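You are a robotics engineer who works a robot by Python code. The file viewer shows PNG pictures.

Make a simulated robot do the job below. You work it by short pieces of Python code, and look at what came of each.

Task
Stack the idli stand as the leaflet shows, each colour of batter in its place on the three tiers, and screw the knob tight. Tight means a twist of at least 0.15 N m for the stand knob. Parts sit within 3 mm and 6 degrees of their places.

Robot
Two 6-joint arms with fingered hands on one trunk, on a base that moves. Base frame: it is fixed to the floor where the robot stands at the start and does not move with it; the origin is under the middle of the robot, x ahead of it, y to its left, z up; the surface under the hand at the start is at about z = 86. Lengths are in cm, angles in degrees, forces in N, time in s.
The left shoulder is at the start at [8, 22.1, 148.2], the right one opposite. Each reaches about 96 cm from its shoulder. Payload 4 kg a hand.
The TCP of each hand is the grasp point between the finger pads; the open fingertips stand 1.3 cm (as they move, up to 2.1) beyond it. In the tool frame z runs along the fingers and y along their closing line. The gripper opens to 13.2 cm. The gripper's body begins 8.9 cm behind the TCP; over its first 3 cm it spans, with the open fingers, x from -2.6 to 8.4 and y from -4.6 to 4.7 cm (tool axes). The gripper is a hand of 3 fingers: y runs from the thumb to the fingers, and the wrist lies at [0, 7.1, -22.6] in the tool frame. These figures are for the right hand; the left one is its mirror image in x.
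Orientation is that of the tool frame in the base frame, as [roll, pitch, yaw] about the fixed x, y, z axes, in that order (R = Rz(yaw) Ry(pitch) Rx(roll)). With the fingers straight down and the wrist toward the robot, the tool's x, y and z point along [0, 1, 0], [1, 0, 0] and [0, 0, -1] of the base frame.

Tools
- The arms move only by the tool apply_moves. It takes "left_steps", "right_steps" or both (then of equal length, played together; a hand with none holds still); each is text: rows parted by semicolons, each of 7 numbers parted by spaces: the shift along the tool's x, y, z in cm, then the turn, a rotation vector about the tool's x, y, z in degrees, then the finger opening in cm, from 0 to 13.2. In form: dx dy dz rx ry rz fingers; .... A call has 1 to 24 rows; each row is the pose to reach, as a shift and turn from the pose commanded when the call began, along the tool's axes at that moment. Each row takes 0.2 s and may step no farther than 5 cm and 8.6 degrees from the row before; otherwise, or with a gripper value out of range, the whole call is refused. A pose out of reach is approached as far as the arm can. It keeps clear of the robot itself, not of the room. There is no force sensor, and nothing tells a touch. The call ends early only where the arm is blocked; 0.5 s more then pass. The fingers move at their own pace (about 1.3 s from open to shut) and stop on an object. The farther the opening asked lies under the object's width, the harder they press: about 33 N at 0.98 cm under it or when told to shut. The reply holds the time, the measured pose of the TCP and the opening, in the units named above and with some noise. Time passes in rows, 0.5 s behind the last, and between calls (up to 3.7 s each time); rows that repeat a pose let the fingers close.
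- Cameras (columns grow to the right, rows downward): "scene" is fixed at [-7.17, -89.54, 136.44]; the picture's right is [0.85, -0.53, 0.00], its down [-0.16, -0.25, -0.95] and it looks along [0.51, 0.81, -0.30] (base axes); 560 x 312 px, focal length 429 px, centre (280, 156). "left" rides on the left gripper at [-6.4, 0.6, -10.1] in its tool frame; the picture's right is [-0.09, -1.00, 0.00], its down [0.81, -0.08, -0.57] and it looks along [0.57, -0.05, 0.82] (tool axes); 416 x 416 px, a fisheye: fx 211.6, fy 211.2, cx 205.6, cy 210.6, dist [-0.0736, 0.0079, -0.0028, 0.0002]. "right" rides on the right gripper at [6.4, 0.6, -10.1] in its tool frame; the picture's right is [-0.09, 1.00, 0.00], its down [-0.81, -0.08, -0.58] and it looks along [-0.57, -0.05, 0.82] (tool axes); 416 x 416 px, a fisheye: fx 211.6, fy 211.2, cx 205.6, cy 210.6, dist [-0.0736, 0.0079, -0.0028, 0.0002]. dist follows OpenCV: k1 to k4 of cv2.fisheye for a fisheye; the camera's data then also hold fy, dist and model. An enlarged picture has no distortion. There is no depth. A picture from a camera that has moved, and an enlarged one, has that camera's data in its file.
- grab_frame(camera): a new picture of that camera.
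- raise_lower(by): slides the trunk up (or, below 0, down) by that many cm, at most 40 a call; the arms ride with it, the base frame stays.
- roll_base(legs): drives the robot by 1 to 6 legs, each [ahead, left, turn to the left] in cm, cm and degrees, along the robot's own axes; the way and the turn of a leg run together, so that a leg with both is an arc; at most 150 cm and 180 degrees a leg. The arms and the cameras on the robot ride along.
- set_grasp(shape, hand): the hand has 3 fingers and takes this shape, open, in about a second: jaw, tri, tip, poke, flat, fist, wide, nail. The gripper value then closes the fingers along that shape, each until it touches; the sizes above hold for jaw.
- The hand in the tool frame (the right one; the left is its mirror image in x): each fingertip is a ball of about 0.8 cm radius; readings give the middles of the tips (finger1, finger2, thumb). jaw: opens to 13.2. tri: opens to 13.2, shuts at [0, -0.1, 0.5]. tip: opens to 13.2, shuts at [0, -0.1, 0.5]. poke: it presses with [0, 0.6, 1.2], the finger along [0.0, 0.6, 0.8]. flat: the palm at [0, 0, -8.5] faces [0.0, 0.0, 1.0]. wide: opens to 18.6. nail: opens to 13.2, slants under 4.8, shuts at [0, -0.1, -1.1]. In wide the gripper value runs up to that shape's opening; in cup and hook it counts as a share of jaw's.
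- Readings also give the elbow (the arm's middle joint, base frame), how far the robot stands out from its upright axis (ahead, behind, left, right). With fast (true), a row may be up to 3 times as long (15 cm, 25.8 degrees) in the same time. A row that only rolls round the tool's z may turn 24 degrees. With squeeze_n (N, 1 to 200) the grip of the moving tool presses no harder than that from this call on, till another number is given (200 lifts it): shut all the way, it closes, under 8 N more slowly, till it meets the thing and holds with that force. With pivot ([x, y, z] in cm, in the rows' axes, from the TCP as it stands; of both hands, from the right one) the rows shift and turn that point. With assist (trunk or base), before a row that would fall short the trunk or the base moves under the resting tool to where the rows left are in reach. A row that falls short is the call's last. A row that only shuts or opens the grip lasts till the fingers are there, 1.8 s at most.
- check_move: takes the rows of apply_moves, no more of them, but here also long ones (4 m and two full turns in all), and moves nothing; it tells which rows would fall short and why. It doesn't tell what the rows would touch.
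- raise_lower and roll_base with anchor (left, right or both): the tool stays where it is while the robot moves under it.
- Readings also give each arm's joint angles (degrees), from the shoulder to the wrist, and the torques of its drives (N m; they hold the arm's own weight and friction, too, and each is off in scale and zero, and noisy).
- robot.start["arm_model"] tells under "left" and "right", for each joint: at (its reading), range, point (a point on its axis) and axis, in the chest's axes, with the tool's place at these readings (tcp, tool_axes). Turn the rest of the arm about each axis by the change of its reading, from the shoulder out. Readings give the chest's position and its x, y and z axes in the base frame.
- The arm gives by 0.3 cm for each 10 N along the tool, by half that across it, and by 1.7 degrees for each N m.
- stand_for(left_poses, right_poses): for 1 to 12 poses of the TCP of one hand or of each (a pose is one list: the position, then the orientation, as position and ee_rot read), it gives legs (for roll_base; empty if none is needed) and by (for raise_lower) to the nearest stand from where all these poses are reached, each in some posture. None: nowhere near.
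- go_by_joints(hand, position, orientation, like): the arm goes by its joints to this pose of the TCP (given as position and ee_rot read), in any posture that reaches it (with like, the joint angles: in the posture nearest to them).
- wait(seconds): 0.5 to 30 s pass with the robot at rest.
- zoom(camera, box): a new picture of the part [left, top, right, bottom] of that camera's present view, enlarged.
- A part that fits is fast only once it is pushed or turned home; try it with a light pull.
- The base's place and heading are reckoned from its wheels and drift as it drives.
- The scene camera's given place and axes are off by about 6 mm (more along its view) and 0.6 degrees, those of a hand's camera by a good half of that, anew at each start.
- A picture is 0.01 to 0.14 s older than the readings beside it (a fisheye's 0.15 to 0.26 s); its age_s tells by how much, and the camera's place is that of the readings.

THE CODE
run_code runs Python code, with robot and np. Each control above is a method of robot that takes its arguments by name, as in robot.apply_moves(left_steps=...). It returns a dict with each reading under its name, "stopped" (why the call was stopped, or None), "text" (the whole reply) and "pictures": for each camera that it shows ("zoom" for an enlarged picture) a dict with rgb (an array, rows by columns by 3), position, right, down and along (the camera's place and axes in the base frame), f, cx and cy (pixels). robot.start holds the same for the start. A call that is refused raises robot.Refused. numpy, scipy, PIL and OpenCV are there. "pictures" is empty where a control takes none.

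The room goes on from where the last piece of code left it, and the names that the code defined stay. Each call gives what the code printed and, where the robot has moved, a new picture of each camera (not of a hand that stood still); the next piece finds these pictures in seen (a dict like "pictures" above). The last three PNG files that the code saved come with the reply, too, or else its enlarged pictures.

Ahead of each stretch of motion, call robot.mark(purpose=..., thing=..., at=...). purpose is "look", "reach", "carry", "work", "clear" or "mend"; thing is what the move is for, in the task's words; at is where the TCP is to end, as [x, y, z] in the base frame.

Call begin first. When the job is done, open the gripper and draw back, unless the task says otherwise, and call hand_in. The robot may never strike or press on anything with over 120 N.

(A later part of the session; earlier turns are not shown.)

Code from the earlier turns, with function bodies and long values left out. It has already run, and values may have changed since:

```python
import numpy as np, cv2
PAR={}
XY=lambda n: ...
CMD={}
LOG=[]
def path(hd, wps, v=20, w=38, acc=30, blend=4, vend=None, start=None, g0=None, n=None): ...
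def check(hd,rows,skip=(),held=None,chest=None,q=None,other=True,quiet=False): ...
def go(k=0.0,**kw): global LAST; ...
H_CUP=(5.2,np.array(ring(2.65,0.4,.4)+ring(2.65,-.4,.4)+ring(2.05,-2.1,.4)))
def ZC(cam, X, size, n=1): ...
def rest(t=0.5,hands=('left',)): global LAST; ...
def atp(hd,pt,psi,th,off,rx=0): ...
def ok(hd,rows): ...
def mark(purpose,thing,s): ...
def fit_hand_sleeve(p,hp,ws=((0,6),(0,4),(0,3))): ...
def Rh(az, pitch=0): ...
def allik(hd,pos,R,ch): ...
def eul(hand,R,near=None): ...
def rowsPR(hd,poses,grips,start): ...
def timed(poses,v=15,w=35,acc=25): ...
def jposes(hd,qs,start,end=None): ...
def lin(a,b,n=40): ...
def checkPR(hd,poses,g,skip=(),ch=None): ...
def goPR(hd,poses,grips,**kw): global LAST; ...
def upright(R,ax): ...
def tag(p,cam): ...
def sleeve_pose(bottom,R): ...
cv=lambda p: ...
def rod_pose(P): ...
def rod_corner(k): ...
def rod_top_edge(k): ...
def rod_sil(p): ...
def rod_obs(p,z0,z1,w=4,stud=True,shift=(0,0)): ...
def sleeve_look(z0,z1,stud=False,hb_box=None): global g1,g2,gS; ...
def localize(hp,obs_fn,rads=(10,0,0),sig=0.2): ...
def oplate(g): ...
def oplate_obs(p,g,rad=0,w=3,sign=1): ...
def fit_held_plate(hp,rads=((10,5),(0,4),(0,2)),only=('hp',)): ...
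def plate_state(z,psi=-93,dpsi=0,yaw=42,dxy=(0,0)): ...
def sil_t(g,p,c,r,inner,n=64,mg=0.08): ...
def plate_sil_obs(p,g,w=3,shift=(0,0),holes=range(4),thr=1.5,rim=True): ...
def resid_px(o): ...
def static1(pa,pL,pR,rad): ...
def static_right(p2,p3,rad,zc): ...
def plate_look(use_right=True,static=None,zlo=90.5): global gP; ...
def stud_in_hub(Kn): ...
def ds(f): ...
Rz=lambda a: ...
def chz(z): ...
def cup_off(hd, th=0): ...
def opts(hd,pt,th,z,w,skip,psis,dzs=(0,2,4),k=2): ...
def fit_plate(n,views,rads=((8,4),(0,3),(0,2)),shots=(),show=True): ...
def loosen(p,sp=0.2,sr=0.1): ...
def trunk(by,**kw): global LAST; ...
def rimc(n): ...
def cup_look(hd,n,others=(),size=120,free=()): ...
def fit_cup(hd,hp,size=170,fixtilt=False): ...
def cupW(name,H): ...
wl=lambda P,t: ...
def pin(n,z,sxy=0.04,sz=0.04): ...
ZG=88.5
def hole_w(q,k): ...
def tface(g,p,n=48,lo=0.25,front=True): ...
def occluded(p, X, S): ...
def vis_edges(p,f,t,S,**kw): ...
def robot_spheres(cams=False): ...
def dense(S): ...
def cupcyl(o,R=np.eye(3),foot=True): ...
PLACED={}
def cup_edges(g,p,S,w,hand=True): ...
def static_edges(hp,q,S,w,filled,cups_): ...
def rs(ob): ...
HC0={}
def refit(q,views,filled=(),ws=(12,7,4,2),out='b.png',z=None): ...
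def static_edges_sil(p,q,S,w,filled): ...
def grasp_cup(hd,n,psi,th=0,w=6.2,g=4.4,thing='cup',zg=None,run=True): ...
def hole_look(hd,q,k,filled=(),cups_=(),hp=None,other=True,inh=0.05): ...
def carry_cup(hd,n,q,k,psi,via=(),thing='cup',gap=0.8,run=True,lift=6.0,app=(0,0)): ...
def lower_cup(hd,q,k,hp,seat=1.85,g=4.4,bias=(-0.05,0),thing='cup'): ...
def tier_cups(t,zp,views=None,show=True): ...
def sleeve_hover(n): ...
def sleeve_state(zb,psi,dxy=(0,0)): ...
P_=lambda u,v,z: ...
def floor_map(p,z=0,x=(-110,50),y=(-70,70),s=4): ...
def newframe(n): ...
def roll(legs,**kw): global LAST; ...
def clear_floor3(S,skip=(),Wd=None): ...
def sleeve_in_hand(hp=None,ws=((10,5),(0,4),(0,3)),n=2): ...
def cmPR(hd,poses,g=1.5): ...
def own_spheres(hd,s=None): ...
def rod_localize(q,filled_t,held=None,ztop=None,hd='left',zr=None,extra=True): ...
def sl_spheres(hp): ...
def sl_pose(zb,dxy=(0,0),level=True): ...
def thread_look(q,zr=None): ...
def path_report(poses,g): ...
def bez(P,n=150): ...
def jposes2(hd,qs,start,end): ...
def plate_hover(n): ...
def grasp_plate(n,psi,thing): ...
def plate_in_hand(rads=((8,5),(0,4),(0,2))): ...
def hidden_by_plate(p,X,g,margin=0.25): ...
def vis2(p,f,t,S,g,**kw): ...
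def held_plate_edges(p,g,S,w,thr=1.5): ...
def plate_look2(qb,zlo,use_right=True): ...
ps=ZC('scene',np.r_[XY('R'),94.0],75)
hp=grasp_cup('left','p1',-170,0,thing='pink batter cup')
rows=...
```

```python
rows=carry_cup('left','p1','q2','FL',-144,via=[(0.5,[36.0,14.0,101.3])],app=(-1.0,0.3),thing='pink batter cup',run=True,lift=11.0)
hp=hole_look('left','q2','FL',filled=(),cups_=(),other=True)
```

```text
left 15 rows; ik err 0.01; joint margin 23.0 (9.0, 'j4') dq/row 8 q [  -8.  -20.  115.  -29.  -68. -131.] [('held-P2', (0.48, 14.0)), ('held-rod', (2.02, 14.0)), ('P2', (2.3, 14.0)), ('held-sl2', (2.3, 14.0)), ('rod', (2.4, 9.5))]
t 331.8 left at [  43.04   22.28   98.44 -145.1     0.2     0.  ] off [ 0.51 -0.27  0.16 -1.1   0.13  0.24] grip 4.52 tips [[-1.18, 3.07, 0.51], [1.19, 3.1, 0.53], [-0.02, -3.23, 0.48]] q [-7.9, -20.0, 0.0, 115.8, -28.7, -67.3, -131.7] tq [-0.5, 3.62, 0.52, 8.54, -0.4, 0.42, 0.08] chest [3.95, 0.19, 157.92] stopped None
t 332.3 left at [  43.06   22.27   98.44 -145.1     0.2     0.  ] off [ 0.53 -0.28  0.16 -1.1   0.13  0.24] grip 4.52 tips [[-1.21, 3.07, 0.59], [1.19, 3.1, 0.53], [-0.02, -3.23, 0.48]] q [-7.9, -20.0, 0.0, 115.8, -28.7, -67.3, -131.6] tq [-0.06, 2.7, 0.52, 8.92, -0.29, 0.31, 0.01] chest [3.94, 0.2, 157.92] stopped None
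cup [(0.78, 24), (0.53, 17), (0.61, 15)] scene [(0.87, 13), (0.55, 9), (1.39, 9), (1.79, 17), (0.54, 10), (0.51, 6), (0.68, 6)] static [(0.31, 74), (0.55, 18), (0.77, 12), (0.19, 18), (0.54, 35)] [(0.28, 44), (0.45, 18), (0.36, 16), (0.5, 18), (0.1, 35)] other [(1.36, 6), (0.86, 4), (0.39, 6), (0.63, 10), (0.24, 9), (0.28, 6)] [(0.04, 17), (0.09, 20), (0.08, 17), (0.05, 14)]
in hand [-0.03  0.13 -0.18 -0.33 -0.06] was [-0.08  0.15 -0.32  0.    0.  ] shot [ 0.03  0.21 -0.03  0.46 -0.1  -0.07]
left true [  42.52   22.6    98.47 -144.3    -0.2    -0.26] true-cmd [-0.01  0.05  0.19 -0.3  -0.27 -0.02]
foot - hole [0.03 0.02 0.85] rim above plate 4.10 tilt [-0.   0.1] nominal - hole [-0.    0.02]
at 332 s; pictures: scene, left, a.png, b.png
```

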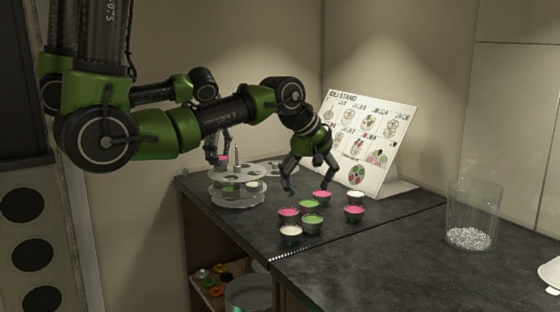

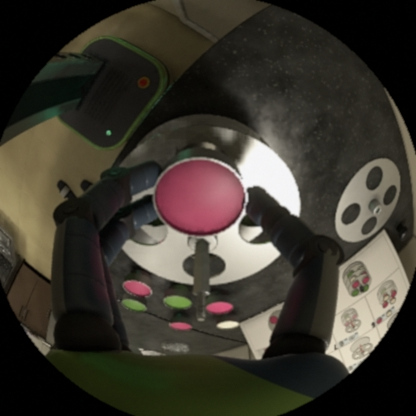

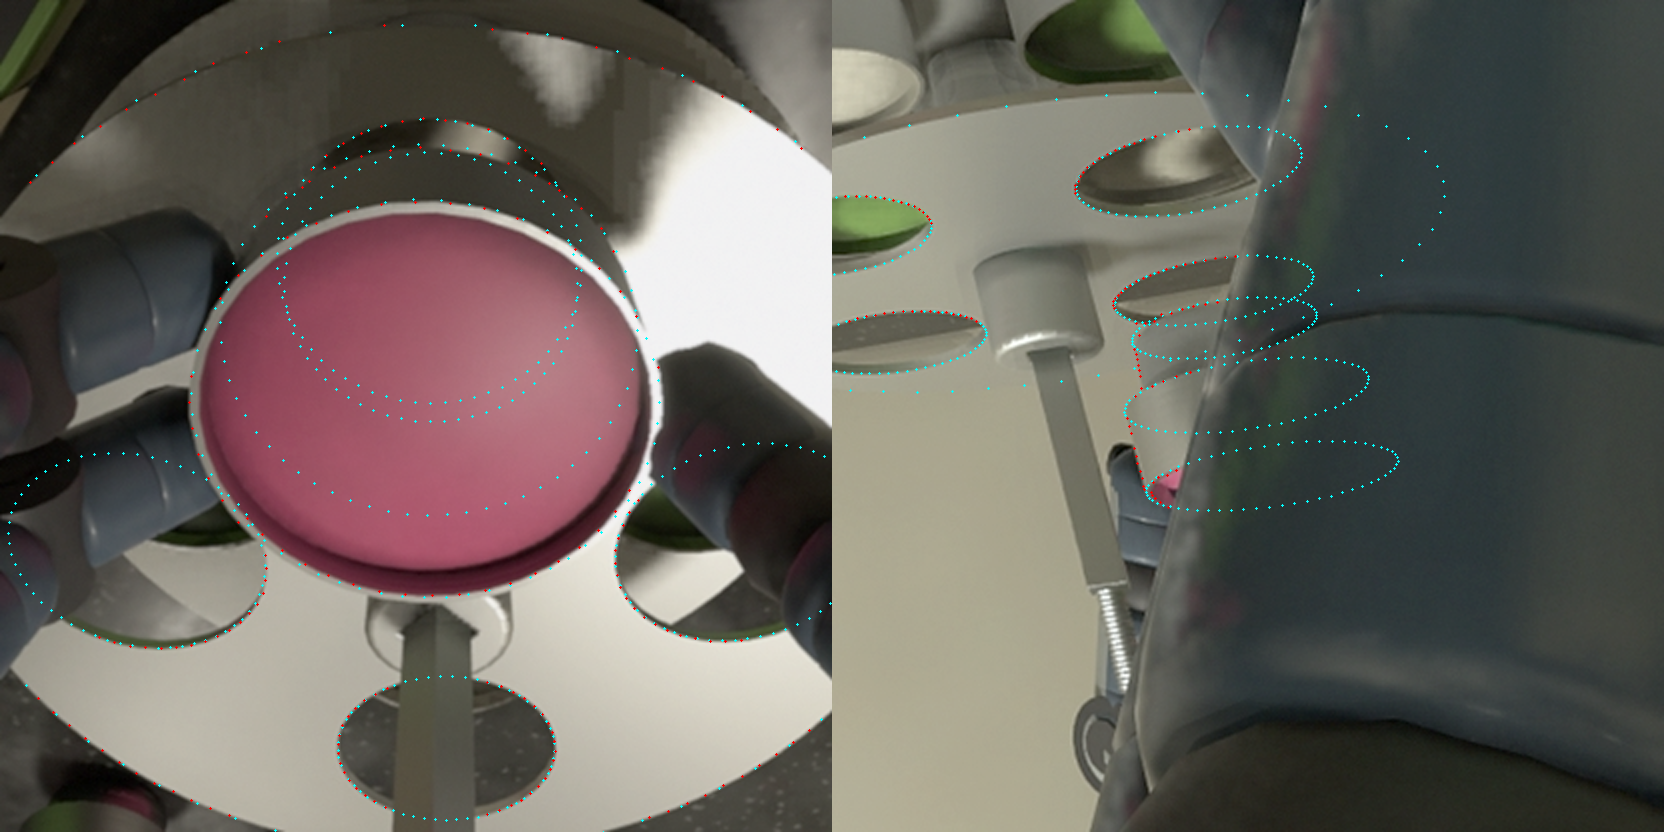

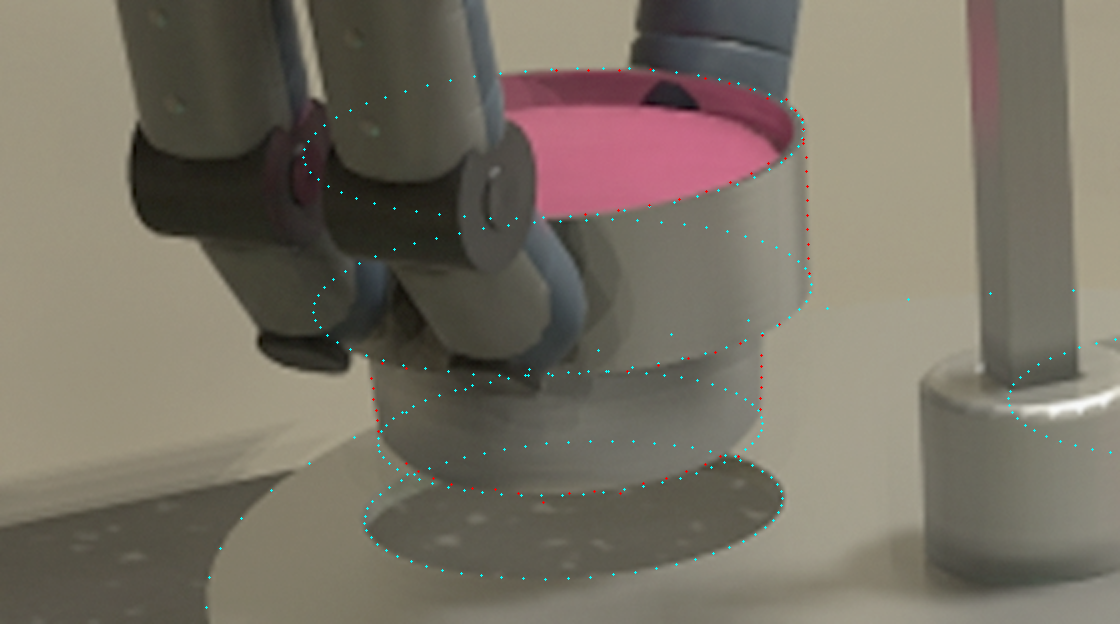

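```python
lower_cup('left','q2','FL',hp,seat=1.88,bias=(-0.03,0),thing='pink batter cup')
```

```text
shift [-0.06 -0.02] down 2.22 5
t 333.9 left at [  42.96   22.29   96.34 -145.1     0.2     0.  ] off [ 0.5  -0.3   0.09 -0.8   0.4   0.26] grip 4.52 tips [[-1.21, 3.07, 0.59], [1.19, 3.1, 0.53], [-0.02, -3.23, 0.48]] q [-7.9, -19.9, 0.0, 112.0, -29.5, -64.0, -129.7] tq [0.34, 3.43, 0.47, 8.51, -0.21, 0.39, -0.03] chest [3.93, 0.29, 157.89] stopped None
t 334.4 left at [  42.94   22.28   96.36 -145.1     0.2     0.  ] off [ 0.48 -0.31  0.11 -0.8   0.4   0.26] grip 4.52 tips [[-1.17, 3.1, 0.48], [1.19, 3.1, 0.53], [-0.02, -3.23, 0.48]] q [-7.9, -19.9, 0.0, 112.0, -29.5, -64.1, -129.6] tq [-0.47, 2.58, 0.56, 9.13, -0.35, 0.29, 0.07] chest [3.94, 0.29, 157.89] stopped None
rim - hole by readings [-0.13  0.01  1.89]
at 334 s; pictures: scene, left, a.png
```

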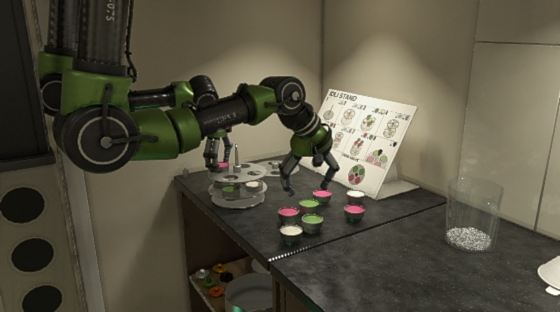

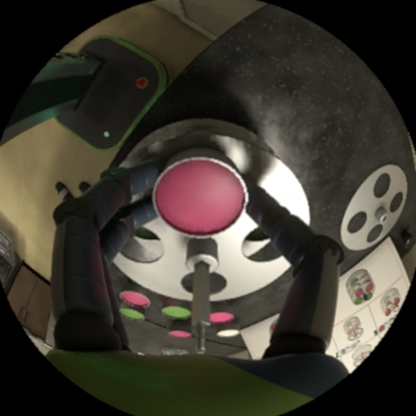

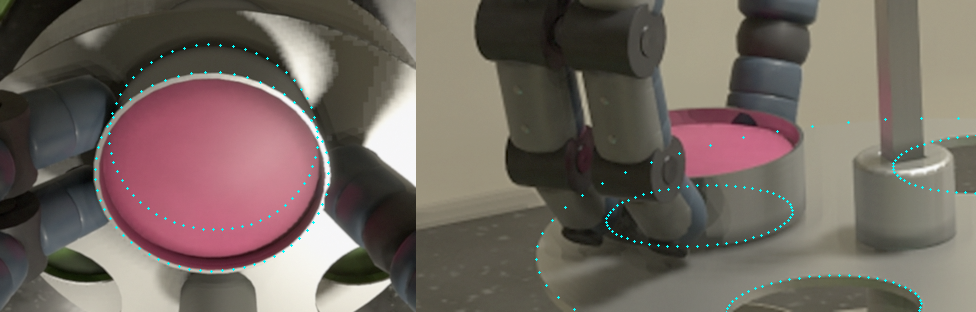

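```python
print(len(LOG)); print(LOG[-1].keys())
print(LOG[-1]['text'])
for i,r in enumerate(LOG):
    try:
        t=r['time']
    except Exception as e:
        print(e);break
```

```text
78
dict_keys(['stopped', 'text', 't', 'left_position', 'left_ee_rot', 'left_grip_width', 'left_shape', 'left_fingertips', 'left_joint angles', 'left_joint torques', 'left_elbow', 'right_position', 'right_ee_rot', 'right_grip_width', 'right_shape', 'right_fingertips', 'right_joint angles', 'right_joint torques', 'right_elbow', "left joints allow a turn about the tool's z of", 'trunk travel left (down, up)', 'robot x, y, heading', 'stands out', 'chest position', 'chest axes', 'pictures'])
t: 333.9
left_position: [42.96, 22.29, 96.34]
left_ee_rot: [180.0, -0.2, -55.1]
left_grip_width: 4.52
left_shape: jaw
left_fingertips: [[-1.21, 3.07, 0.59], [1.19, 3.1, 0.53], [-0.02, -3.23, 0.48]]
left_joint angles: [-7.9, -19.9, 0.0, 112.0, -29.5, -64.0, -129.7]
left_joint torques: [0.34, 3.43, 0.47, 8.51, -0.21, 0.39, -0.03]
left_elbow: [3.1, 23.3, 121.36]
right_position: [45.67, -17.44, 101.63]
right_ee_rot: [-179.9, 15.3, -111.1]
right_grip_width: 6.1
right_shape: jaw
right_fingertips: [[1.19, 3.78, 0.42], [-1.26, 3.86, 0.57], [0.03, -4.0, 0.42]]
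right_joint angles: [-4.5, -19.6, 0.0, 119.5, -5.8, -57.7, -148.5]
right_joint torques: [0.22, 3.65, -0.34, 10.11, 0.05, 0.51, -0.08]
right_elbow: [2.39, -22.65, 121.23]
left joints allow a turn about the tool's z of: [30.0, -80.0]
trunk travel left (down, up): [-83.1, 0.9]
robot x, y, heading: [3.8, 0.21, -1.0]
stands out: [49.0, 29.0, 30.2, 29.8]
chest position: [3.93, 0.29, 157.89]
chest axes: [[0.9999, -0.0173, -0.0008], [0.0173, 0.9999, -0.0001], [0.0008, 0.0, 1.0]]
'time'
at 334 s; pictures: none, as the robot has not moved
```

```python
for i,r in enumerate(LOG):
    print(i,r['t'],np.round(r['left_position'],1),r['left_ee_rot'],r['left_grip_width'],r['left_fingertips'])
```

```text
0.44]]
8 52.9 [34.  36.   2.1] [171.9, -37.7, -5.0] 6.97 [[-1.25, 4.3, 0.51], [1.16, 4.13, 0.48], [-0.04, -4.46, 0.47]]
9 56.8 [30.7 41.   9.9] [-179.2, -3.2, 30.8] 3.52 [[-1.21, 2.52, 0.52], [1.2, 2.49, 0.54], [0.07, -2.6, 0.4]]
10 60.3 [33.4 42.2  1.6] [-178.4, -2.9, 30.9] 3.01 [[-1.23, 2.27, 0.52], [1.19, 2.39, 0.45], [-0.02, -2.4, 0.49]]
11 62.2 [33.1 42.3  1.4] [-178.3, -3.0, 30.9] 2.36 [[-1.25, 1.8, 0.41], [1.21, 1.73, 0.36], [-0.06, -1.61, 0.23]]
12 65.0 [29.2 38.4  5.3] [-178.4, -6.0, 30.8] 2.09 [[-1.24, 1.75, 0.49], [1.2, 1.8, 0.47], [-0.03, -1.54, 0.29]]
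13 111.6 [51.7 37.7 87.9] [-179.9, -0.2, -1.2] 3.36 [[-1.23, 2.43, 0.46], [1.24, 2.32, 0.51], [0.04, -2.56, 0.41]]
14 114.5 [51.6 37.6 89. ] [-179.9, -0.2, -1.2] 2.1 [[-1.19, 1.45, 0.43], [1.23, 1.7, 0.4], [0.05, -1.43, 0.15]]
15 120.0 [ 46.3  18.5 105.7] [179.3, 0.3, -8.9] 2.1 [[-1.19, 1.45, 0.43], [1.23, 1.7, 0.4], [0.05, -1.43, 0.15]]
16 122.6 [ 45.9  18.6 103.2] [178.7, 0.0, -4.3] 2.1 [[-1.19, 1.45, 0.43], [1.23, 1.7, 0.4], [0.05, -1.43, 0.15]]
17 124.0 [ 46.   18.6 103.1] [178.6, 0.0, -3.8] 2.09 [[-1.19, 1.45, 0.43], [1.23, 1.7, 0.4], [0.05, -1.43, 0.15]]
18 126.2 [ 46.   18.6 101.8] [178.8, -0.4, -3.7] 2.0 [[-1.22, 1.48, 0.4], [1.29, 1.59, 0.42], [-0.02, -1.46, 0.21]]
19 128.8 [46.1 18.6 95.9] [178.8, -0.5, -3.9] 1.99 [[-1.22, 1.48, 0.4], [1.29, 1.59, 0.42], [-0.02, -1.46, 0.21]]
20 131.3 [45.8 18.6 95.4] [178.6, -20.2, -3.8] 1.85 [[-1.22, 1.48, 0.4], [1.17, 1.66, 0.39], [-0.01, -1.69, 0.42]]
21 133.7 [45.9 18.5 91.4] [178.4, -18.9, -3.9] 1.86 [[-1.14, 1.53, 0.39], [1.17, 1.66, 0.39], [0.02, -1.58, 0.27]]
22 137.9 [27.2 26.8 98.9] [-179.6, -0.1, -20.2] 5.81 [[-1.22, 3.78, 0.51], [1.15, 3.53, 0.5], [0.1, -3.83, 0.37]]
23 141.9 [27.3 26.8 98.7] [-179.7, -0.2, -20.0] 5.81 [[-1.22, 3.78, 0.51], [1.15, 3.53, 0.5], [0.1, -3.83, 0.37]]
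24 145.0 [27.4 26.8 78.8] [-179.7, -0.2, -20.0] 5.81 [[-1.22, 3.78, 0.51], [1.15, 3.53, 0.5], [0.1, -3.83, 0.37]]
25 148.2 [27.4 26.8 78.8] [-179.7, -0.2, -20.0] 5.81 [[-1.22, 3.78, 0.51], [1.15, 3.53, 0.5], [0.1, -3.83, 0.37]]
26 149.7 [27.4 26.8 78.8] [-179.7, -0.2, -20.0] 5.81 [[-1.22, 3.78, 0.51], [1.15, 3.53, 0.5], [0.1, -3.83, 0.37]]
27 154.5 [27.3 26.8 78.7] [-179.7, -0.3, -20.0] 5.81 [[-1.22, 3.78, 0.51], [1.15, 3.53, 0.5], [0.1, -3.83, 0.37]]
28 156.4 [27.3 26.8 78.7] [-179.7, -0.3, -20.0] 5.81 [[-1.22, 3.78, 0.51], [1.15, 3.53, 0.5], [0.1, -3.83, 0.37]]
29 158.1 [27.3 26.8 78.7] [-179.7, -0.3, -20.0] 5.81 [[-1.22, 3.78, 0.51], [1.15, 3.53, 0.5], [0.1, -3.83, 0.37]]
30 162.3 [27.3 26.8 78.7] [-179.7, -0.2, -20.0] 5.81 [[-1.22, 3.78, 0.51], [1.15, 3.53, 0.5], [0.1, -3.83, 0.37]]
31 165.0 [27.3 26.9 62.2] [-179.7, -0.2, -20.0] 5.81 [[-1.22, 3.78, 0.51], [1.15, 3.53, 0.5], [0.1, -3.83, 0.37]]
32 168.3 [27.4 26.9 62.2] [-179.7, -0.2, -20.0] 5.81 [[-1.22, 3.78, 0.51], [1.15, 3.53, 0.5], [0.1, -3.83, 0.37]]
33 170.2 [27.4 26.9 62.2] [-179.7, -0.2, -20.0] 5.81 [[-1.22, 3.78, 0.51], [1.15, 3.53, 0.5], [0.1, -3.83, 0.37]]
34 172.4 [27.3 26.8 74. ] [-179.7, -0.2, -20.0] 5.81 [[-1.22, 3.78, 0.51], [1.15, 3.53, 0.5], [0.1, -3.83, 0.37]]
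35 176.6 [27.3 26.9 74.1] [-179.7, -0.3, -20.0] 5.81 [[-1.22, 3.78, 0.51], [1.15, 3.53, 0.5], [0.1, -3.83, 0.37]]
36 178.0 [27.3 26.9 74.1] [-179.7, -0.3, -20.0] 5.81 [[-1.22, 3.78, 0.51], [1.15, 3.53, 0.5], [0.1, -3.83, 0.37]]
37 179.8 [27.3 26.9 74.1] [-179.7, -0.3, -20.0] 5.81 [[-1.22, 3.78, 0.51], [1.15, 3.53, 0.5], [0.1, -3.83, 0.37]]
38 181.3 [27.3 26.9 74.1] [-179.7, -0.3, -20.0] 5.81 [[-1.22, 3.78, 0.51], [1.15, 3.53, 0.5], [0.1, -3.83, 0.37]]
39 183.9 [27.4 26.8 74.2] [-179.7, -0.3, -20.0] 5.81 [[-1.22, 3.78, 0.51], [1.15, 3.53, 0.5], [0.1, -3.83, 0.37]]
40 188.0 [27.3 26.9 98.6] [-179.7, -0.3, -20.0] 5.81 [[-1.22, 3.78, 0.51], [1.15, 3.53, 0.5], [0.1, -3.83, 0.37]]
41 191.8 [27.4 26.9 98.6] [-179.7, -0.3, -20.0] 5.81 [[-1.22, 3.78, 0.51], [1.15, 3.53, 0.5], [0.1, -3.83, 0.37]]
42 195.3 [27.3 26.8 98.6] [-179.7, -0.3, -20.0] 5.81 [[-1.22, 3.78, 0.51], [1.15, 3.53, 0.5], [0.1, -3.83, 0.37]]
43 197.2 [27.3 26.8 98.6] [-179.7, -0.3, -20.0] 5.81 [[-1.22, 3.78, 0.51], [1.15, 3.53, 0.5], [0.1, -3.83, 0.37]]
44 201.8 [27.2 26.8 98.7] [-179.7, -0.3, -20.0] 5.81 [[-1.22, 3.78, 0.51], [1.15, 3.53, 0.5], [0.1, -3.83, 0.37]]
45 205.2 [50.   4.2 94.5] [179.9, -0.1, -50.9] 6.08 [[-1.22, 3.77, 0.45], [1.17, 3.9, 0.56], [-0.07, -4.0, 0.42]]
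46 208.4 [49.8  4.2 89. ] [-179.5, 0.4, -51.9] 4.73 [[-1.23, 3.11, 0.53], [1.15, 3.17, 0.49], [-0.06, -3.04, 0.23]]
47 212.5 [42.6 22.4 93.3] [-179.7, 1.0, -54.0] 4.67 [[-1.23, 3.11, 0.53], [1.24, 3.02, 0.46], [0.03, -3.11, 0.42]]
48 214.7 [42.8 22.4 91.5] [-179.6, 1.0, -54.0] 4.67 [[-1.23, 3.11, 0.53], [1.24, 3.02, 0.46], [0.03, -3.11, 0.42]]
49 216.4 [42.8 22.4 91.5] [-179.7, 1.0, -54.0] 5.82 [[-1.14, 3.62, 0.49], [1.21, 3.73, 0.54], [0.02, -3.79, 0.36]]
50 220.4 [40.2 41.1 93. ] [-179.8, 0.1, 49.6] 3.03 [[-1.22, 2.27, 0.48], [1.21, 2.32, 0.46], [-0.09, -2.42, 0.42]]
51 222.5 [39.9 41.3 88.5] [-179.7, 0.2, 49.6] 2.96 [[-1.22, 2.27, 0.48], [1.21, 2.32, 0.46], [-0.01, -2.32, 0.39]]
52 224.2 [39.9 41.2 88.5] [-179.8, 0.1, 49.6] 1.58 [[-1.17, 1.6, 0.47], [1.17, 1.47, 0.44], [-0.02, -1.39, 0.33]]
53 225.7 [40.3 40.9 89.5] [-179.7, 0.1, 49.6] 1.58 [[-1.17, 1.6, 0.47], [1.17, 1.47, 0.44], [-0.02, -1.39, 0.33]]
54 229.7 [ 46.4  18.4 106.2] [177.1, 0.3, -25.5] 1.15 [[-1.23, 1.41, 0.52], [1.2, 1.3, 0.49], [-0.05, -1.55, 0.4]]
55 232.9 [  6.7  18.5 106.2] [176.9, 0.3, -25.8] 1.15 [[-1.23, 1.41, 0.52], [1.2, 1.3, 0.49], [-0.05, -1.55, 0.4]]
56 236.1 [ 5.5 31.4 87. ] [-179.9, 0.1, 60.6] 3.1 [[-1.17, 2.35, 0.48], [1.22, 2.35, 0.47], [-0.01, -2.55, 0.59]]
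57 241.7 [ 5.6 31.4 47.1] [-179.9, 0.1, 60.5] 3.11 [[-1.17, 2.35, 0.48], [1.22, 2.35, 0.47], [-0.01, -2.55, 0.59]]
58 247.0 [ 5.5 31.4  7.1] [-179.9, 0.1, 60.5] 3.11 [[-1.17, 2.35, 0.48], [1.22, 2.35, 0.47], [-0.01, -2.55, 0.59]]
59 249.3 [ 5.5 31.2  1.6] [177.7, 0.1, 61.0] 3.14 [[-1.17, 2.35, 0.48], [1.22, 2.35, 0.47], [0.0, -2.52, 0.39]]
60 251.1 [ 5.5 31.2  1.5] [177.9, 0.1, 61.0] 2.04 [[-1.18, 1.5, 0.42], [1.24, 1.53, 0.47], [0.04, -1.89, 0.35]]
61 253.5 [ 5.7 31.3  2.5] [177.6, 0.0, 61.0] 1.87 [[-1.22, 1.48, 0.57], [1.24, 1.53, 0.47], [-0.06, -1.82, 0.36]]
62 265.7 [ 5.6 31.2 42.4] [177.7, 0.1, 61.0] 1.89 [[-1.24, 1.52, 0.37], [1.24, 1.53, 0.47], [-0.06, -1.82, 0.36]]
63 271.4 [ 5.8 31.3 82.3] [177.5, 0.2, 61.0] 1.91 [[-1.24, 1.52, 0.37], [1.18, 1.41, 0.32], [-0.06, -1.82, 0.36]]
64 280.8 [ 45.9  18.7 107.8] [94.0, 88.4, 104.5] 1.87 [[-1.24, 1.52, 0.37], [1.16, 1.53, 0.55], [0.02, -1.82, 0.41]]
65 300.9 [67.9 17.1 87.9] [180.0, 0.0, -61.2] 3.3 [[-1.2, 2.5, 0.48], [1.21, 2.28, 0.52], [-0.04, -2.52, 0.41]]
66 303.0 [67.8 16.9 87.7] [180.0, -0.1, -61.2] 1.93 [[-1.14, 1.57, 0.42], [1.14, 1.5, 0.43], [0.02, -1.61, 0.34]]
67 304.6 [67.8 16.9 88.7] [-179.7, 0.2, -61.1] 1.8 [[-1.18, 1.37, 0.41], [1.2, 1.5, 0.47], [-0.01, -1.54, 0.31]]
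68 311.6 [ 46.7  18.5 105.9] [178.9, 0.1, -17.6] 1.7 [[-1.27, 1.3, 0.45], [1.2, 1.34, 0.5], [0.03, -1.57, 0.28]]
69 313.8 [ 46.4  18.4 103.2] [179.3, -0.1, -18.1] 1.7 [[-1.27, 1.3, 0.45], [1.2, 1.34, 0.5], [0.03, -1.57, 0.28]]
70 315.6 [ 46.4  18.4 101.4] [179.3, -0.5, -18.6] 1.75 [[-1.27, 1.3, 0.45], [1.18, 1.42, 0.36], [-0.01, -1.68, 0.33]]
71 318.4 [46.5 18.4 96.3] [-179.5, -0.2, -18.7] 1.73 [[-1.27, 1.3, 0.45], [1.18, 1.42, 0.36], [0.06, -1.59, 0.39]]
72 319.6 [46.5 18.2 96.2] [-179.5, -0.2, -18.7] 1.73 [[-1.27, 1.3, 0.45], [1.18, 1.42, 0.36], [0.06, -1.59, 0.39]]
73 320.7 [46.4 18.4 96.2] [-179.5, -0.2, -18.7] 3.44 [[-1.17, 2.35, 0.53], [1.19, 2.37, 0.48], [0.0, -2.55, 0.41]]
74 324.2 [41.9  5.2 94.7] [-179.8, 0.4, -80.5] 6.15 [[-1.21, 3.86, 0.51], [1.15, 3.93, 0.46], [-0.06, -3.99, 0.42]]
75 327.8 [42.1  5.1 89.2] [179.8, 0.0, -81.1] 4.53 [[-1.15, 3.16, 0.65], [1.19, 3.1, 0.53], [-0.04, -3.01, 0.45]]
76 331.8 [43.  22.3 98.4] [180.0, -0.2, -55.1] 4.52 [[-1.18, 3.07, 0.51], [1.19, 3.1, 0.53], [-0.02, -3.23, 0.48]]
77 333.9 [43.  22.3 96.3] [180.0, -0.2, -55.1] 4.52 [[-1.21, 3.07, 0.59], [1.19, 3.1, 0.53], [-0.02, -3.23, 0.48]]
at 334 s; pictures: none, as the robot has not moved
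```

```python
H,Hn=hole_w('q2','FL'); PLACED['2FL']=H+[0,0,1.8]; cupW('2FL',H)
for n,z in (('p2',157.9),('c2',157.9),('c3',150),('c3',146)):
  for th in (0,10):
    print(n,'th',th,'trunk',z)
    opts('right',[*XY(n),ZG],th,z,6.2,('table',n),range(110,230,15),k=2)
```

```text
p2 th 0 trunk 157.9
   110 (np.float64(17.3), [-36.0, 9.0, 78.0, -38.0, -98.0, -76.0], [('g3', -0.44), ('g2', 4.74)])
   125 (np.float64(26.0), [-36.0, 6.0, 81.0, -40.0, -89.0, -87.0], [('g3', -0.1), ('g2', 3.68)])
   140 (np.float64(35.4), [-36.0, 3.0, 85.0, -39.0, -80.0, -100.0], [('g3', 0.74), ('g2', 2.57)])
   155 (np.float64(44.9), [-35.0, 0.0, 88.0, -36.0, -70.0, -113.0], [('g2', 1.47), ('g3', 1.81)])
   170 (np.float64(43.6), [-33.0, -2.0, 90.0, -30.0, -61.0, -128.0], [('g2', 0.55), ('g3', 2.94)])
   185 (np.float64(24.9), [-31.0, -3.0, 92.0, -20.0, -54.0, -147.0], [('g2', 0.03), ('c2', 3.94)])
   200 (np.float64(2.7), [-28.0, -4.0, 93.0, -7.0, -49.0, -169.0], [('g2', 0.12), ('c2', 2.83)])
   215 (np.float64(4.9), [-25.0, -4.0, 93.0, 8.0, -50.0, 167.0], [('g2', 0.78), ('c2', 2.08)])
p2 th 10 trunk 157.9
   110 (np.float64(23.0), [-37.0, 3.0, 85.0, -41.0, -92.0, -69.0], [('g3', -0.43), ('c2', 4.47)])
   125 (np.float64(33.2), [-36.0, -0.0, 88.0, -41.0, -82.0, -81.0], [('g3', -0.17), ('g2', 3.69)])
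   140 (np.float64(43.8), [-34.0, -3.0, 91.0, -38.0, -71.0, -95.0], [('g3', 0.59), ('g2', 2.6)])
   155 (np.float64(54.0), [-32.0, -5.0, 93.0, -32.0, -61.0, -111.0], [('g2', 1.56), ('g3', 1.61)])
   170 (np.float64(41.8), [-28.0, -6.0, 94.0, -22.0, -53.0, -130.0], [('g2', 0.66), ('g3', 2.76)])
   185 (np.float64(18.4), [-25.0, -6.0, 94.0, -7.0, -48.0, -154.0], [('g2', 0.07), ('c2', 3.61)])
   200 (np.float64(-7.8), [-22.0, -5.0, 93.0, 9.0, -48.0, -178.0], [('g2', 0.07), ('c2', 2.52)])
   215 (np.float64(12.4), [-19.0, -3.0, 91.0, 23.0, -53.0, 160.0], [('g2', 0.63), ('c2', 1.85)])
c2 th 0 trunk 157.9
   110 (np.float64(20.3), [-29.0, -6.0, 94.0, -40.0, -95.0, -83.0], [('p2', 3.44), ('g3', 4.67)])
   125 (np.float64(29.9), [-29.0, -8.0, 97.0, -40.0, -85.0, -94.0], [('g3', 4.07), ('p2', 4.68)])
   140 (np.float64(40.0), [-28.0, -11.0, 100.0, -38.0, -75.0, -106.0], [('g3', 2.98), ('p2', 5.79)])
   155 (np.float64(45.4), [-26.0, -13.0, 102.0, -33.0, -65.0, -121.0], [('g3', 1.86), ('p2', 6.84)])
   170 (np.float64(33.7), [-23.0, -15.0, 103.0, -25.0, -56.0, -138.0], [('g3', 0.88), ('p2', 6.29)])
   185 (np.float64(11.8), [-20.0, -16.0, 104.0, -13.0, -50.0, -160.0], [('g3', 0.22), ('p2', 5.17)])
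   200 (np.float64(-2.8), [-16.0, -17.0, 104.0, 3.0, -48.0, 175.0], [('g3', 0.13), ('p2', 4.07)])
   215 (np.float64(21.3), [-12.0, -16.0, 104.0, 18.0, -52.0, 151.0], [('g3', 0.65), ('p2', 3.14)])
c2 th 10 trunk 157.9
   110 (np.float64(27.7), [-30.0, -11.0, 99.0, -41.0, -87.0, -75.0], [('p2', 3.8), ('g3', 4.68)])
   125 (np.float64(39.0), [-28.0, -14.0, 102.0, -40.0, -76.0, -88.0], [('g3', 4.08), ('p2', 4.78)])
   140 (np.float64(43.4), [-25.0, -16.0, 104.0, -35.0, -65.0, -103.0], [('g3', 2.99), ('p2', 5.8)])
   155 (np.float64(42.4), [-21.0, -18.0, 105.0, -27.0, -54.0, -121.0], [('g3', 1.93), ('p2', 6.85)])
   170 (np.float64(26.9), [-16.0, -18.0, 105.0, -13.0, -48.0, -145.0], [('g3', 0.99), ('p2', 6.3)])
   185 (np.float64(-0.6), [-12.0, -17.0, 104.0, 5.0, -46.0, -172.0], [('g3', 0.28), ('p2', 5.21)])
   200 (np.float64(8.2), [-8.0, -16.0, 103.0, 20.0, -51.0, 164.0], [('g3', 0.11), ('p2', 4.19)])
   215 (np.float64(27.5), [-5.0, -13.0, 101.0, 31.0, -59.0, 144.0], [('g3', 0.53), ('p2', 3.31)])
c3 th 0 trunk 150
   110 None
   125 None
   140 (np.float64(27.7), [-23.0, 39.0, 45.0, -38.0, -68.0, -108.0], [('p3', 1.29), ('leaflet', 3.25)])
   155 (np.float64(37.8), [-22.0, 35.0, 51.0, -32.0, -61.0, -124.0], [('p3', 1.25), ('leaflet', 2.62)])
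   170 (np.float64(29.9), [-20.0, 32.0, 56.0, -23.0, -55.0, -142.0], [('p3', 1.36), ('leaflet', 2.35)])
   185 (np.float64(9.5), [-19.0, 31.0, 58.0, -11.0, -51.0, -162.0], [('p3', 2.06), ('leaflet', 2.32)])
   200 (np.float64(-3.7), [-17.0, 31.0, 59.0, 3.0, -50.0, 176.0], [('leaflet', 2.54), ('p4', 2.64)])
   215 (np.float64(17.8), [-15.0, 31.0, 58.0, 16.0, -52.0, 154.0], [('p4', 2.44), ('leaflet', 3.0)])
c3 th 10 trunk 150
   110 (np.float64(29.8), [-24.0, 38.0, 46.0, -41.0, -80.0, -77.0], [('p3', 1.64), ('leaflet', 5.13)])
   125 (np.float64(40.4), [-22.0, 34.0, 53.0, -39.0, -72.0, -92.0], [('p3', 1.09), ('leaflet', 4.15)])
   140 (np.float64(46.5), [-21.0, 31.0, 58.0, -33.0, -64.0, -107.0], [('p3', 1.23), ('leaflet', 3.26)])
   155 (np.float64(47.0), [-19.0, 29.0, 61.0, -25.0, -56.0, -125.0], [('p3', 1.35), ('leaflet', 2.63)])
   170 (np.float64(26.7), [-17.0, 29.0, 62.0, -13.0, -51.0, -145.0], [('p3', 1.61), ('leaflet', 2.35)])
   185 (np.float64(4.1), [-15.0, 29.0, 60.0, 2.0, -49.0, -168.0], [('leaflet', 2.33), ('p3', 2.4)])
   200 (np.float64(1.7), [-13.0, 32.0, 57.0, 16.0, -50.0, 170.0], [('p4', 2.42), ('leaflet', 2.55)])
   215 (np.float64(22.1), [-11.0, 35.0, 51.0, 28.0, -54.0, 150.0], [('p4', 2.34), ('leaflet', 3.0)])
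c3 th 0 trunk 146
   110 None
   125 (np.float64(32.9), [-23.0, 41.0, 47.0, -39.0, -81.0, -98.0], [('p3', 1.31), ('leaflet', 4.14)])
   140 (np.float64(40.8), [-23.0, 37.0, 54.0, -36.0, -74.0, -113.0], [('p3', 1.29), ('leaflet', 3.25)])
   155 (np.float64(43.8), [-22.0, 34.0, 60.0, -30.0, -67.0, -128.0], [('p3', 1.25), ('leaflet', 2.62)])
   170 (np.float64(26.7), [-20.0, 32.0, 64.0, -22.0, -61.0, -145.0], [('p3', 1.36), ('leaflet', 2.35)])
   185 (np.float64(7.9), [-19.0, 31.0, 66.0, -10.0, -58.0, -164.0], [('p3', 2.06), ('leaflet', 2.32)])
   200 (np.float64(-4.1), [-17.0, 30.0, 66.0, 3.0, -57.0, 176.0], [('leaflet', 2.54), ('p4', 2.64)])
   215 (np.float64(15.5), [-15.0, 31.0, 65.0, 15.0, -59.0, 156.0], [('p4', 2.44), ('leaflet', 3.0)])
c3 th 10 trunk 146
   110 (np.float64(28.9), [-24.0, 36.0, 55.0, -41.0, -86.0, -82.0], [('p3', 1.64), ('leaflet', 5.13)])
   125 (np.float64(37.2), [-22.0, 33.0, 62.0, -38.0, -78.0, -96.0], [('p3', 1.09), ('leaflet', 4.15)])
   140 (np.float64(45.3), [-21.0, 30.0, 66.0, -32.0, -70.0, -111.0], [('p3', 1.23), ('leaflet', 3.26)])
   155 (np.float64(43.7), [-19.0, 29.0, 68.0, -23.0, -63.0, -128.0], [('p3', 1.35), ('leaflet', 2.63)])
   170 (np.float64(24.9), [-17.0, 28.0, 69.0, -11.0, -58.0, -147.0], [('p3', 1.61), ('leaflet', 2.35)])
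   185 (np.float64(4.5), [-15.0, 29.0, 68.0, 2.0, -56.0, -167.0], [('leaflet', 2.33), ('p3', 2.4)])
   200 (np.float64(-0.6), [-13.0, 31.0, 65.0, 15.0, -57.0, 173.0], [('p4', 2.42), ('leaflet', 2.55)])
   215 (np.float64(18.2), [-11.0, 34.0, 60.0, 26.0, -61.0, 154.0], [('p4', 2.34), ('leaflet', 3.0)])
at 334 s; pictures: none, as the robot has not moved
```

```python
for k,ps_ in (('BR',range(180,235,10)),('FR',range(120,160,10)),('BL',range(120,180,10))):
  H,Hn=hole_w('q2',k)
  for z in (157.9,148):
    for th in (0,10):
        print(k,'th',th,'trunk',z)
        opts('right',H+[0,0,1.0],th,z,5.9,('table','P2'),ps_,k=2)
```

```text
BR th 0 trunk 157.9
   180 (np.float64(43.7), [-50.0, 15.0, 81.0, -31.0, -71.0, -126.0], [('sl2', 1.15), ('rod', 1.39)])
   190 (np.float64(35.3), [-49.0, 14.0, 83.0, -26.0, -66.0, -137.0], [('sl2', 1.72), ('rod', 2.06)])
   200 (np.float64(23.8), [-48.0, 13.0, 84.0, -20.0, -62.0, -148.0], [('sl2', 2.33), ('rod', 2.73)])
   210 (np.float64(11.3), [-47.0, 12.0, 85.0, -12.0, -59.0, -161.0], [('sl2', 2.96), ('rod', 3.37)])
   220 (np.float64(-1.9), [-45.0, 12.0, 86.0, -4.0, -58.0, -174.0], [('1BR', 3.42), ('rod', 3.45)])
   230 (np.float64(-0.6), [-44.0, 12.0, 86.0, 5.0, -58.0, 173.0], [('1BR', 3.42), ('rod', 3.44)])
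BR th 10 trunk 157.9
   180 (np.float64(46.9), [-47.0, 11.0, 87.0, -25.0, -65.0, -125.0], [('sl2', 1.29), ('rod', 1.41)])
   190 (np.float64(34.6), [-45.0, 10.0, 88.0, -18.0, -60.0, -137.0], [('sl2', 1.84), ('rod', 2.07)])
   200 (np.float64(21.3), [-44.0, 10.0, 87.0, -9.0, -58.0, -151.0], [('sl2', 2.43), ('rod', 2.75)])
   210 (np.float64(7.5), [-42.0, 11.0, 87.0, 0.0, -57.0, -165.0], [('sl2', 3.04), ('1BR', 3.23)])
   220 (np.float64(-7.6), [-40.0, 11.0, 86.0, 9.0, -57.0, -178.0], [('1BR', 3.23), ('sl2', 3.65)])
   230 (np.float64(3.4), [-39.0, 13.0, 84.0, 17.0, -59.0, 169.0], [('1BR', 3.23), ('1BL', 3.81)])
BR th 0 trunk 148
   180 (np.float64(30.1), [-50.0, 17.0, 95.0, -30.0, -85.0, -134.0], [('sl2', 1.15), ('rod', 1.39)])
   190 (np.float64(28.3), [-49.0, 16.0, 96.0, -24.0, -81.0, -144.0], [('sl2', 1.72), ('rod', 2.06)])
   200 (np.float64(18.3), [-48.0, 15.0, 98.0, -18.0, -77.0, -154.0], [('sl2', 2.33), ('rod', 2.73)])
   210 (np.float64(7.9), [-47.0, 15.0, 99.0, -11.0, -75.0, -164.0], [('sl2', 2.96), ('rod', 3.37)])
   220 (np.float64(-3.0), [-45.0, 14.0, 99.0, -3.0, -74.0, -175.0], [('1BR', 3.42), ('rod', 3.45)])
   230 (np.float64(-2.0), [-44.0, 14.0, 99.0, 4.0, -74.0, 174.0], [('1BR', 3.42), ('rod', 3.44)])
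BR th 10 trunk 148
   180 (np.float64(35.9), [-47.0, 13.0, 100.0, -23.0, -79.0, -132.0], [('sl2', 1.29), ('rod', 1.41)])
   190 (np.float64(29.7), [-45.0, 13.0, 101.0, -16.0, -76.0, -142.0], [('sl2', 1.84), ('rod', 2.07)])
   200 (np.float64(18.7), [-44.0, 13.0, 101.0, -8.0, -73.0, -153.0], [('sl2', 2.43), ('rod', 2.75)])
   210 (np.float64(7.5), [-42.0, 13.0, 100.0, 0.0, -72.0, -165.0], [('sl2', 3.04), ('1BR', 3.23)])
   220 (np.float64(-4.6), [-40.0, 14.0, 99.0, 8.0, -73.0, -176.0], [('1BR', 3.23), ('sl2', 3.65)])
   230 (np.float64(-1.5), [-39.0, 15.0, 98.0, 15.0, -75.0, 173.0], [('1BR', 3.23), ('1BL', 3.81)])
FR th 0 trunk 157.9
   120 (np.float64(3.7), [-58.0, 20.0, 74.0, -37.0, -111.0, -70.0], [('2FL', -0.01), ('sl2', 2.94)])
   130 (np.float64(8.8), [-59.0, 18.0, 77.0, -39.0, -106.0, -79.0], [('2FL', 0.56), ('1FR', 3.42)])
   140 (np.float64(14.3), [-59.0, 16.0, 80.0, -40.0, -101.0, -87.0], [('2FL', 1.27), ('rod', 3.42)])
   150 (np.float64(20.1), [-59.0, 14.0, 82.0, -40.0, -95.0, -95.0], [('2FL', 1.95), ('rod', 3.24)])
FR th 10 trunk 157.9
   120 (np.float64(7.8), [-61.0, 14.0, 82.0, -40.0, -107.0, -64.0], [('2FL', 0.2), ('sl2', 3.03)])
   130 (np.float64(13.8), [-61.0, 12.0, 85.0, -41.0, -101.0, -73.0], [('2FL', 0.74), ('1FR', 3.22)])
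   140 (np.float64(20.1), [-60.0, 10.0, 88.0, -41.0, -95.0, -81.0], [('2FL', 1.34), ('1FR', 3.22)])
   150 (np.float64(26.6), [-59.0, 8.0, 90.0, -40.0, -88.0, -89.0], [('2FL', 1.97), ('1FR', 3.22)])
FR th 0 trunk 148
   120 (np.float64(-8.5), [-58.0, 22.0, 88.0, -42.0, -123.0, -82.0], [('2FL', -0.01), ('sl2', 2.94)])
   130 (np.float64(-3.1), [-59.0, 20.0, 91.0, -43.0, -118.0, -90.0], [('2FL', 0.56), ('1FR', 3.42)])
   140 (np.float64(2.5), [-59.0, 18.0, 93.0, -43.0, -112.0, -98.0], [('2FL', 1.27), ('rod', 3.42)])
   150 (np.float64(8.1), [-59.0, 17.0, 96.0, -42.0, -107.0, -105.0], [('2FL', 1.95), ('rod', 3.24)])
FR th 10 trunk 148
   120 (np.float64(-3.9), [-61.0, 16.0, 96.0, -45.0, -119.0, -76.0], [('2FL', 0.2), ('sl2', 3.03)])
   130 (np.float64(2.1), [-61.0, 14.0, 98.0, -45.0, -113.0, -84.0], [('2FL', 0.74), ('1FR', 3.22)])
   140 (np.float64(8.3), [-60.0, 12.0, 101.0, -43.0, -107.0, -92.0], [('2FL', 1.34), ('1FR', 3.22)])
   150 (np.float64(14.4), [-59.0, 11.0, 104.0, -41.0, -101.0, -100.0], [('2FL', 1.97), ('1FR', 3.22)])
BL th 0 trunk 157.9
   120 None
   130 (np.float64(20.9), [-56.0, 39.0, 43.0, -38.0, -94.0, -73.0], [('2FL', 0.92), ('rod', 2.29)])
   140 (np.float64(25.1), [-56.0, 36.0, 48.0, -40.0, -90.0, -82.0], [('2FL', 0.26), ('rod', 2.27)])
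   150 (np.float64(29.9), [-56.0, 33.0, 53.0, -40.0, -85.0, -91.0], [('2FL', -0.21), ('rod', 2.48)])
   160 (np.float64(35.0), [-56.0, 30.0, 58.0, -39.0, -80.0, -100.0], [('2FL', -0.38), ('sl2', 2.02)])
   170 (np.float64(40.3), [-56.0, 28.0, 62.0, -37.0, -75.0, -109.0], [('2FL', -0.33), ('sl2', 1.43)])
BL th 10 trunk 157.9
   120 (np.float64(17.8), [-57.0, 33.0, 53.0, -39.0, -97.0, -60.0], [('2FL', 1.37), ('rod', 1.91)])
   130 (np.float64(22.8), [-57.0, 30.0, 58.0, -41.0, -92.0, -69.0], [('2FL', 0.59), ('rod', 1.91)])
   140 (np.float64(28.4), [-57.0, 27.0, 62.0, -41.0, -87.0, -78.0], [('2FL', -0.01), ('rod', 1.97)])
   150 (np.float64(34.3), [-56.0, 25.0, 66.0, -40.0, -81.0, -87.0], [('2FL', -0.44), ('rod', 1.78)])
   160 (np.float64(40.2), [-55.0, 23.0, 69.0, -37.0, -75.0, -97.0], [('2FL', -0.6), ('rod', 1.12)])
   170 (np.float64(46.1), [-54.0, 21.0, 72.0, -34.0, -69.0, -107.0], [('2FL', -0.45), ('rod', 0.36)])
BL th 0 trunk 148
   120 (np.float64(2.1), [-56.0, 39.0, 59.0, -39.0, -113.0, -75.0], [('2FL', 1.63), ('rod', 2.53)])
   130 (np.float64(6.8), [-56.0, 37.0, 63.0, -40.0, -108.0, -84.0], [('2FL', 0.92), ('rod', 2.29)])
   140 (np.float64(11.8), [-56.0, 35.0, 67.0, -41.0, -103.0, -93.0], [('2FL', 0.26), ('rod', 2.27)])
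   150 (np.float64(17.0), [-56.0, 33.0, 71.0, -40.0, -98.0, -102.0], [('2FL', -0.21), ('rod', 2.48)])
   160 (np.float64(22.2), [-56.0, 31.0, 74.0, -38.0, -93.0, -110.0], [('2FL', -0.38), ('sl2', 2.02)])
   170 (np.float64(27.3), [-56.0, 29.0, 77.0, -36.0, -88.0, -119.0], [('2FL', -0.33), ('sl2', 1.43)])
BL th 10 trunk 148
   120 (np.float64(4.9), [-57.0, 33.0, 70.0, -42.0, -110.0, -72.0], [('2FL', 1.37), ('rod', 1.91)])
   130 (np.float64(10.4), [-57.0, 30.0, 74.0, -42.0, -105.0, -80.0], [('2FL', 0.59), ('rod', 1.91)])
   140 (np.float64(16.1), [-57.0, 28.0, 78.0, -41.0, -99.0, -89.0], [('2FL', -0.01), ('rod', 1.97)])
   150 (np.float64(21.8), [-56.0, 26.0, 81.0, -39.0, -93.0, -98.0], [('2FL', -0.44), ('rod', 1.78)])
   160 (np.float64(27.4), [-55.0, 24.0, 84.0, -36.0, -88.0, -106.0], [('2FL', -0.6), ('rod', 1.12)])
   170 (np.float64(32.7), [-54.0, 23.0, 86.0, -31.0, -82.0, -116.0], [('2FL', -0.45), ('rod', 0.36)])
at 334 s; pictures: none, as the robot has not moved
```

```python
s0=CMD['left'].copy()
sU=s0.copy(); sU[2]+=4.0
sP=np.array([33.0,32.5,103.5,-122,0,0])
rl=path('left',[(sU,5.9,1.5,10),(sP,5.9,0,18)],v=18,w=38,acc=25,g0=5.9)
sH=atp('right',[*XY('p2'),ZG+5.6],149,0,cup_off('right',0))
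s1=CMD['right'].copy(); sV=np.r_[sH[:2]*0.85+s1[:2]*0.15,97.5,150,2,0]
rr=path('right',[(sV,6.2,3,16),(sH,6.2,0,12)],v=16,w=30,acc=25)
a=check('left',rl,skip=('table','2FL','P2')); b=check('right',rr,skip=('table',))
print(ok('left',rl),ok('right',rr))
if min(v[0] for v in a[3].values())>1 and min(v[0] for v in b[3].values())>1:
    mark('clear','pink batter cup',sP)
    go(left=np.array([np.r_[s0,5.9]]))
    go(left=rl[:3])
    mark('reach','pink batter cup',sH)
    go(left=rl[3:],right=rr)
    rest(hands=('right',))
    hp=cup_look('right','p2',others=('g2','g3'))
```

```text
left 9 rows; ik err 0.01; joint margin 15.4 (8.0, 'j4') dq/row 5 q [  13.  -31.  132.  -28.  -72. -133.] [('rod', (3.88, 0.0)), ('1FL', (4.15, 0.0)), ('sl2', (4.32, 0.0)), ('1FR', (4.42, 0.0)), ('1BL', (4.49, 0.0))]
right 9 rows; ik err 0.01; joint margin 25.0 (0.0, 'j7') dq/row 8 q [ -35.    1.   90.  -37.  -76. -110.] [('p2', (4.02, 8.0)), ('g3', (4.37, 8.0)), ('g2', (4.62, 8.0)), ('arm', (7.48, 8.0)), ('c2', (7.87, 4.5))]
None None
t 335.6 left at [  42.93   22.27   96.39 -145.1     0.2     0.  ] off [ 0.47 -0.32  0.14 -0.8   0.4   0.26] grip 5.82 tips [[-1.25, 3.75, 0.62], [1.19, 3.67, 0.43], [0.0, -3.79, 0.42]] q [-8.0, -19.9, 0.0, 112.1, -29.5, -64.1, -129.6] tq [-0.05, 2.98, 0.61, 8.37, -0.26, 0.28, 0.03] chest [3.94, 0.29, 157.89] stopped None
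t 336.8 left at [  42.54   22.68  100.2  -144.      0.2     0.  ] off [ 0.44 -0.28  0.07 -0.55  0.39  0.25] grip 5.83 tips [[-1.25, 3.75, 0.62], [1.19, 3.67, 0.43], [0.0, -3.79, 0.42]] q [-7.5, -20.8, 0.0, 119.2, -28.6, -69.9, -132.2] tq [0.4, 3.24, 0.45, 8.63, -0.15, 0.24, -0.02] chest [3.91, 0.29, 157.89] stopped None
t 339.1 left at [  33.64   32.37  103.43 -122.3     0.5    -0.2 ] off [ 0.64 -0.13 -0.07 -0.3   0.5  -0.2 ] grip 5.83 tips [[-1.25, 3.75, 0.62], [1.19, 3.67, 0.43], [0.0, -3.79, 0.42]] q [14.9, -31.8, 0.0, 131.5, -27.7, -70.7, -133.6] tq [-0.12, -0.15, 0.6, 8.35, -0.26, 0.3, 0.0] chest [4.05, 0.31, 157.91] stopped None
t 339.1 right at [ 50.24  -3.84  94.45 148.2   -0.     0.2 ] off [ 0.62 -0.52 -0.14 -0.8  -0.    0.2 ] grip 6.1 tips [[1.19, 3.78, 0.42], [-1.26, 3.86, 0.57], [0.03, -4.0, 0.42]] q [-35.0, 1.8, 0.0, 88.7, -37.6, -74.9, -109.3] tq [1.18, 12.14, 0.53, 9.51, -0.4, 0.15, -0.05] chest [4.05, 0.31, 157.91] stopped None
t 339.6 right at [ 50.28  -3.89  94.4  148.2   -0.     0.2 ] off [ 0.66 -0.57 -0.19 -0.8  -0.    0.2 ] grip 6.1 tips [[1.19, 3.78, 0.42], [-1.26, 3.86, 0.57], [0.03, -4.0, 0.42]] q [-34.9, 1.8, 0.0, 88.6, -37.5, -74.8, -109.3] tq [1.38, 11.27, -0.51, 10.09, -0.6, 0.17, -0.1] chest [4.06, 0.31, 157.91] stopped None
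p2 px 0.29 n 48 others [(0.36, 35), (0.24, 47)] shot [ 0.2   0.16 -0.13 -0.14 -0.05  0.  ]
right true [ 49.87  -3.24  94.37 148.93   0.07   0.24] true-cmd [ 0.24  0.08 -0.22 -0.07  0.07  0.24]
at 340 s; pictures: scene, right, left, a.png
```

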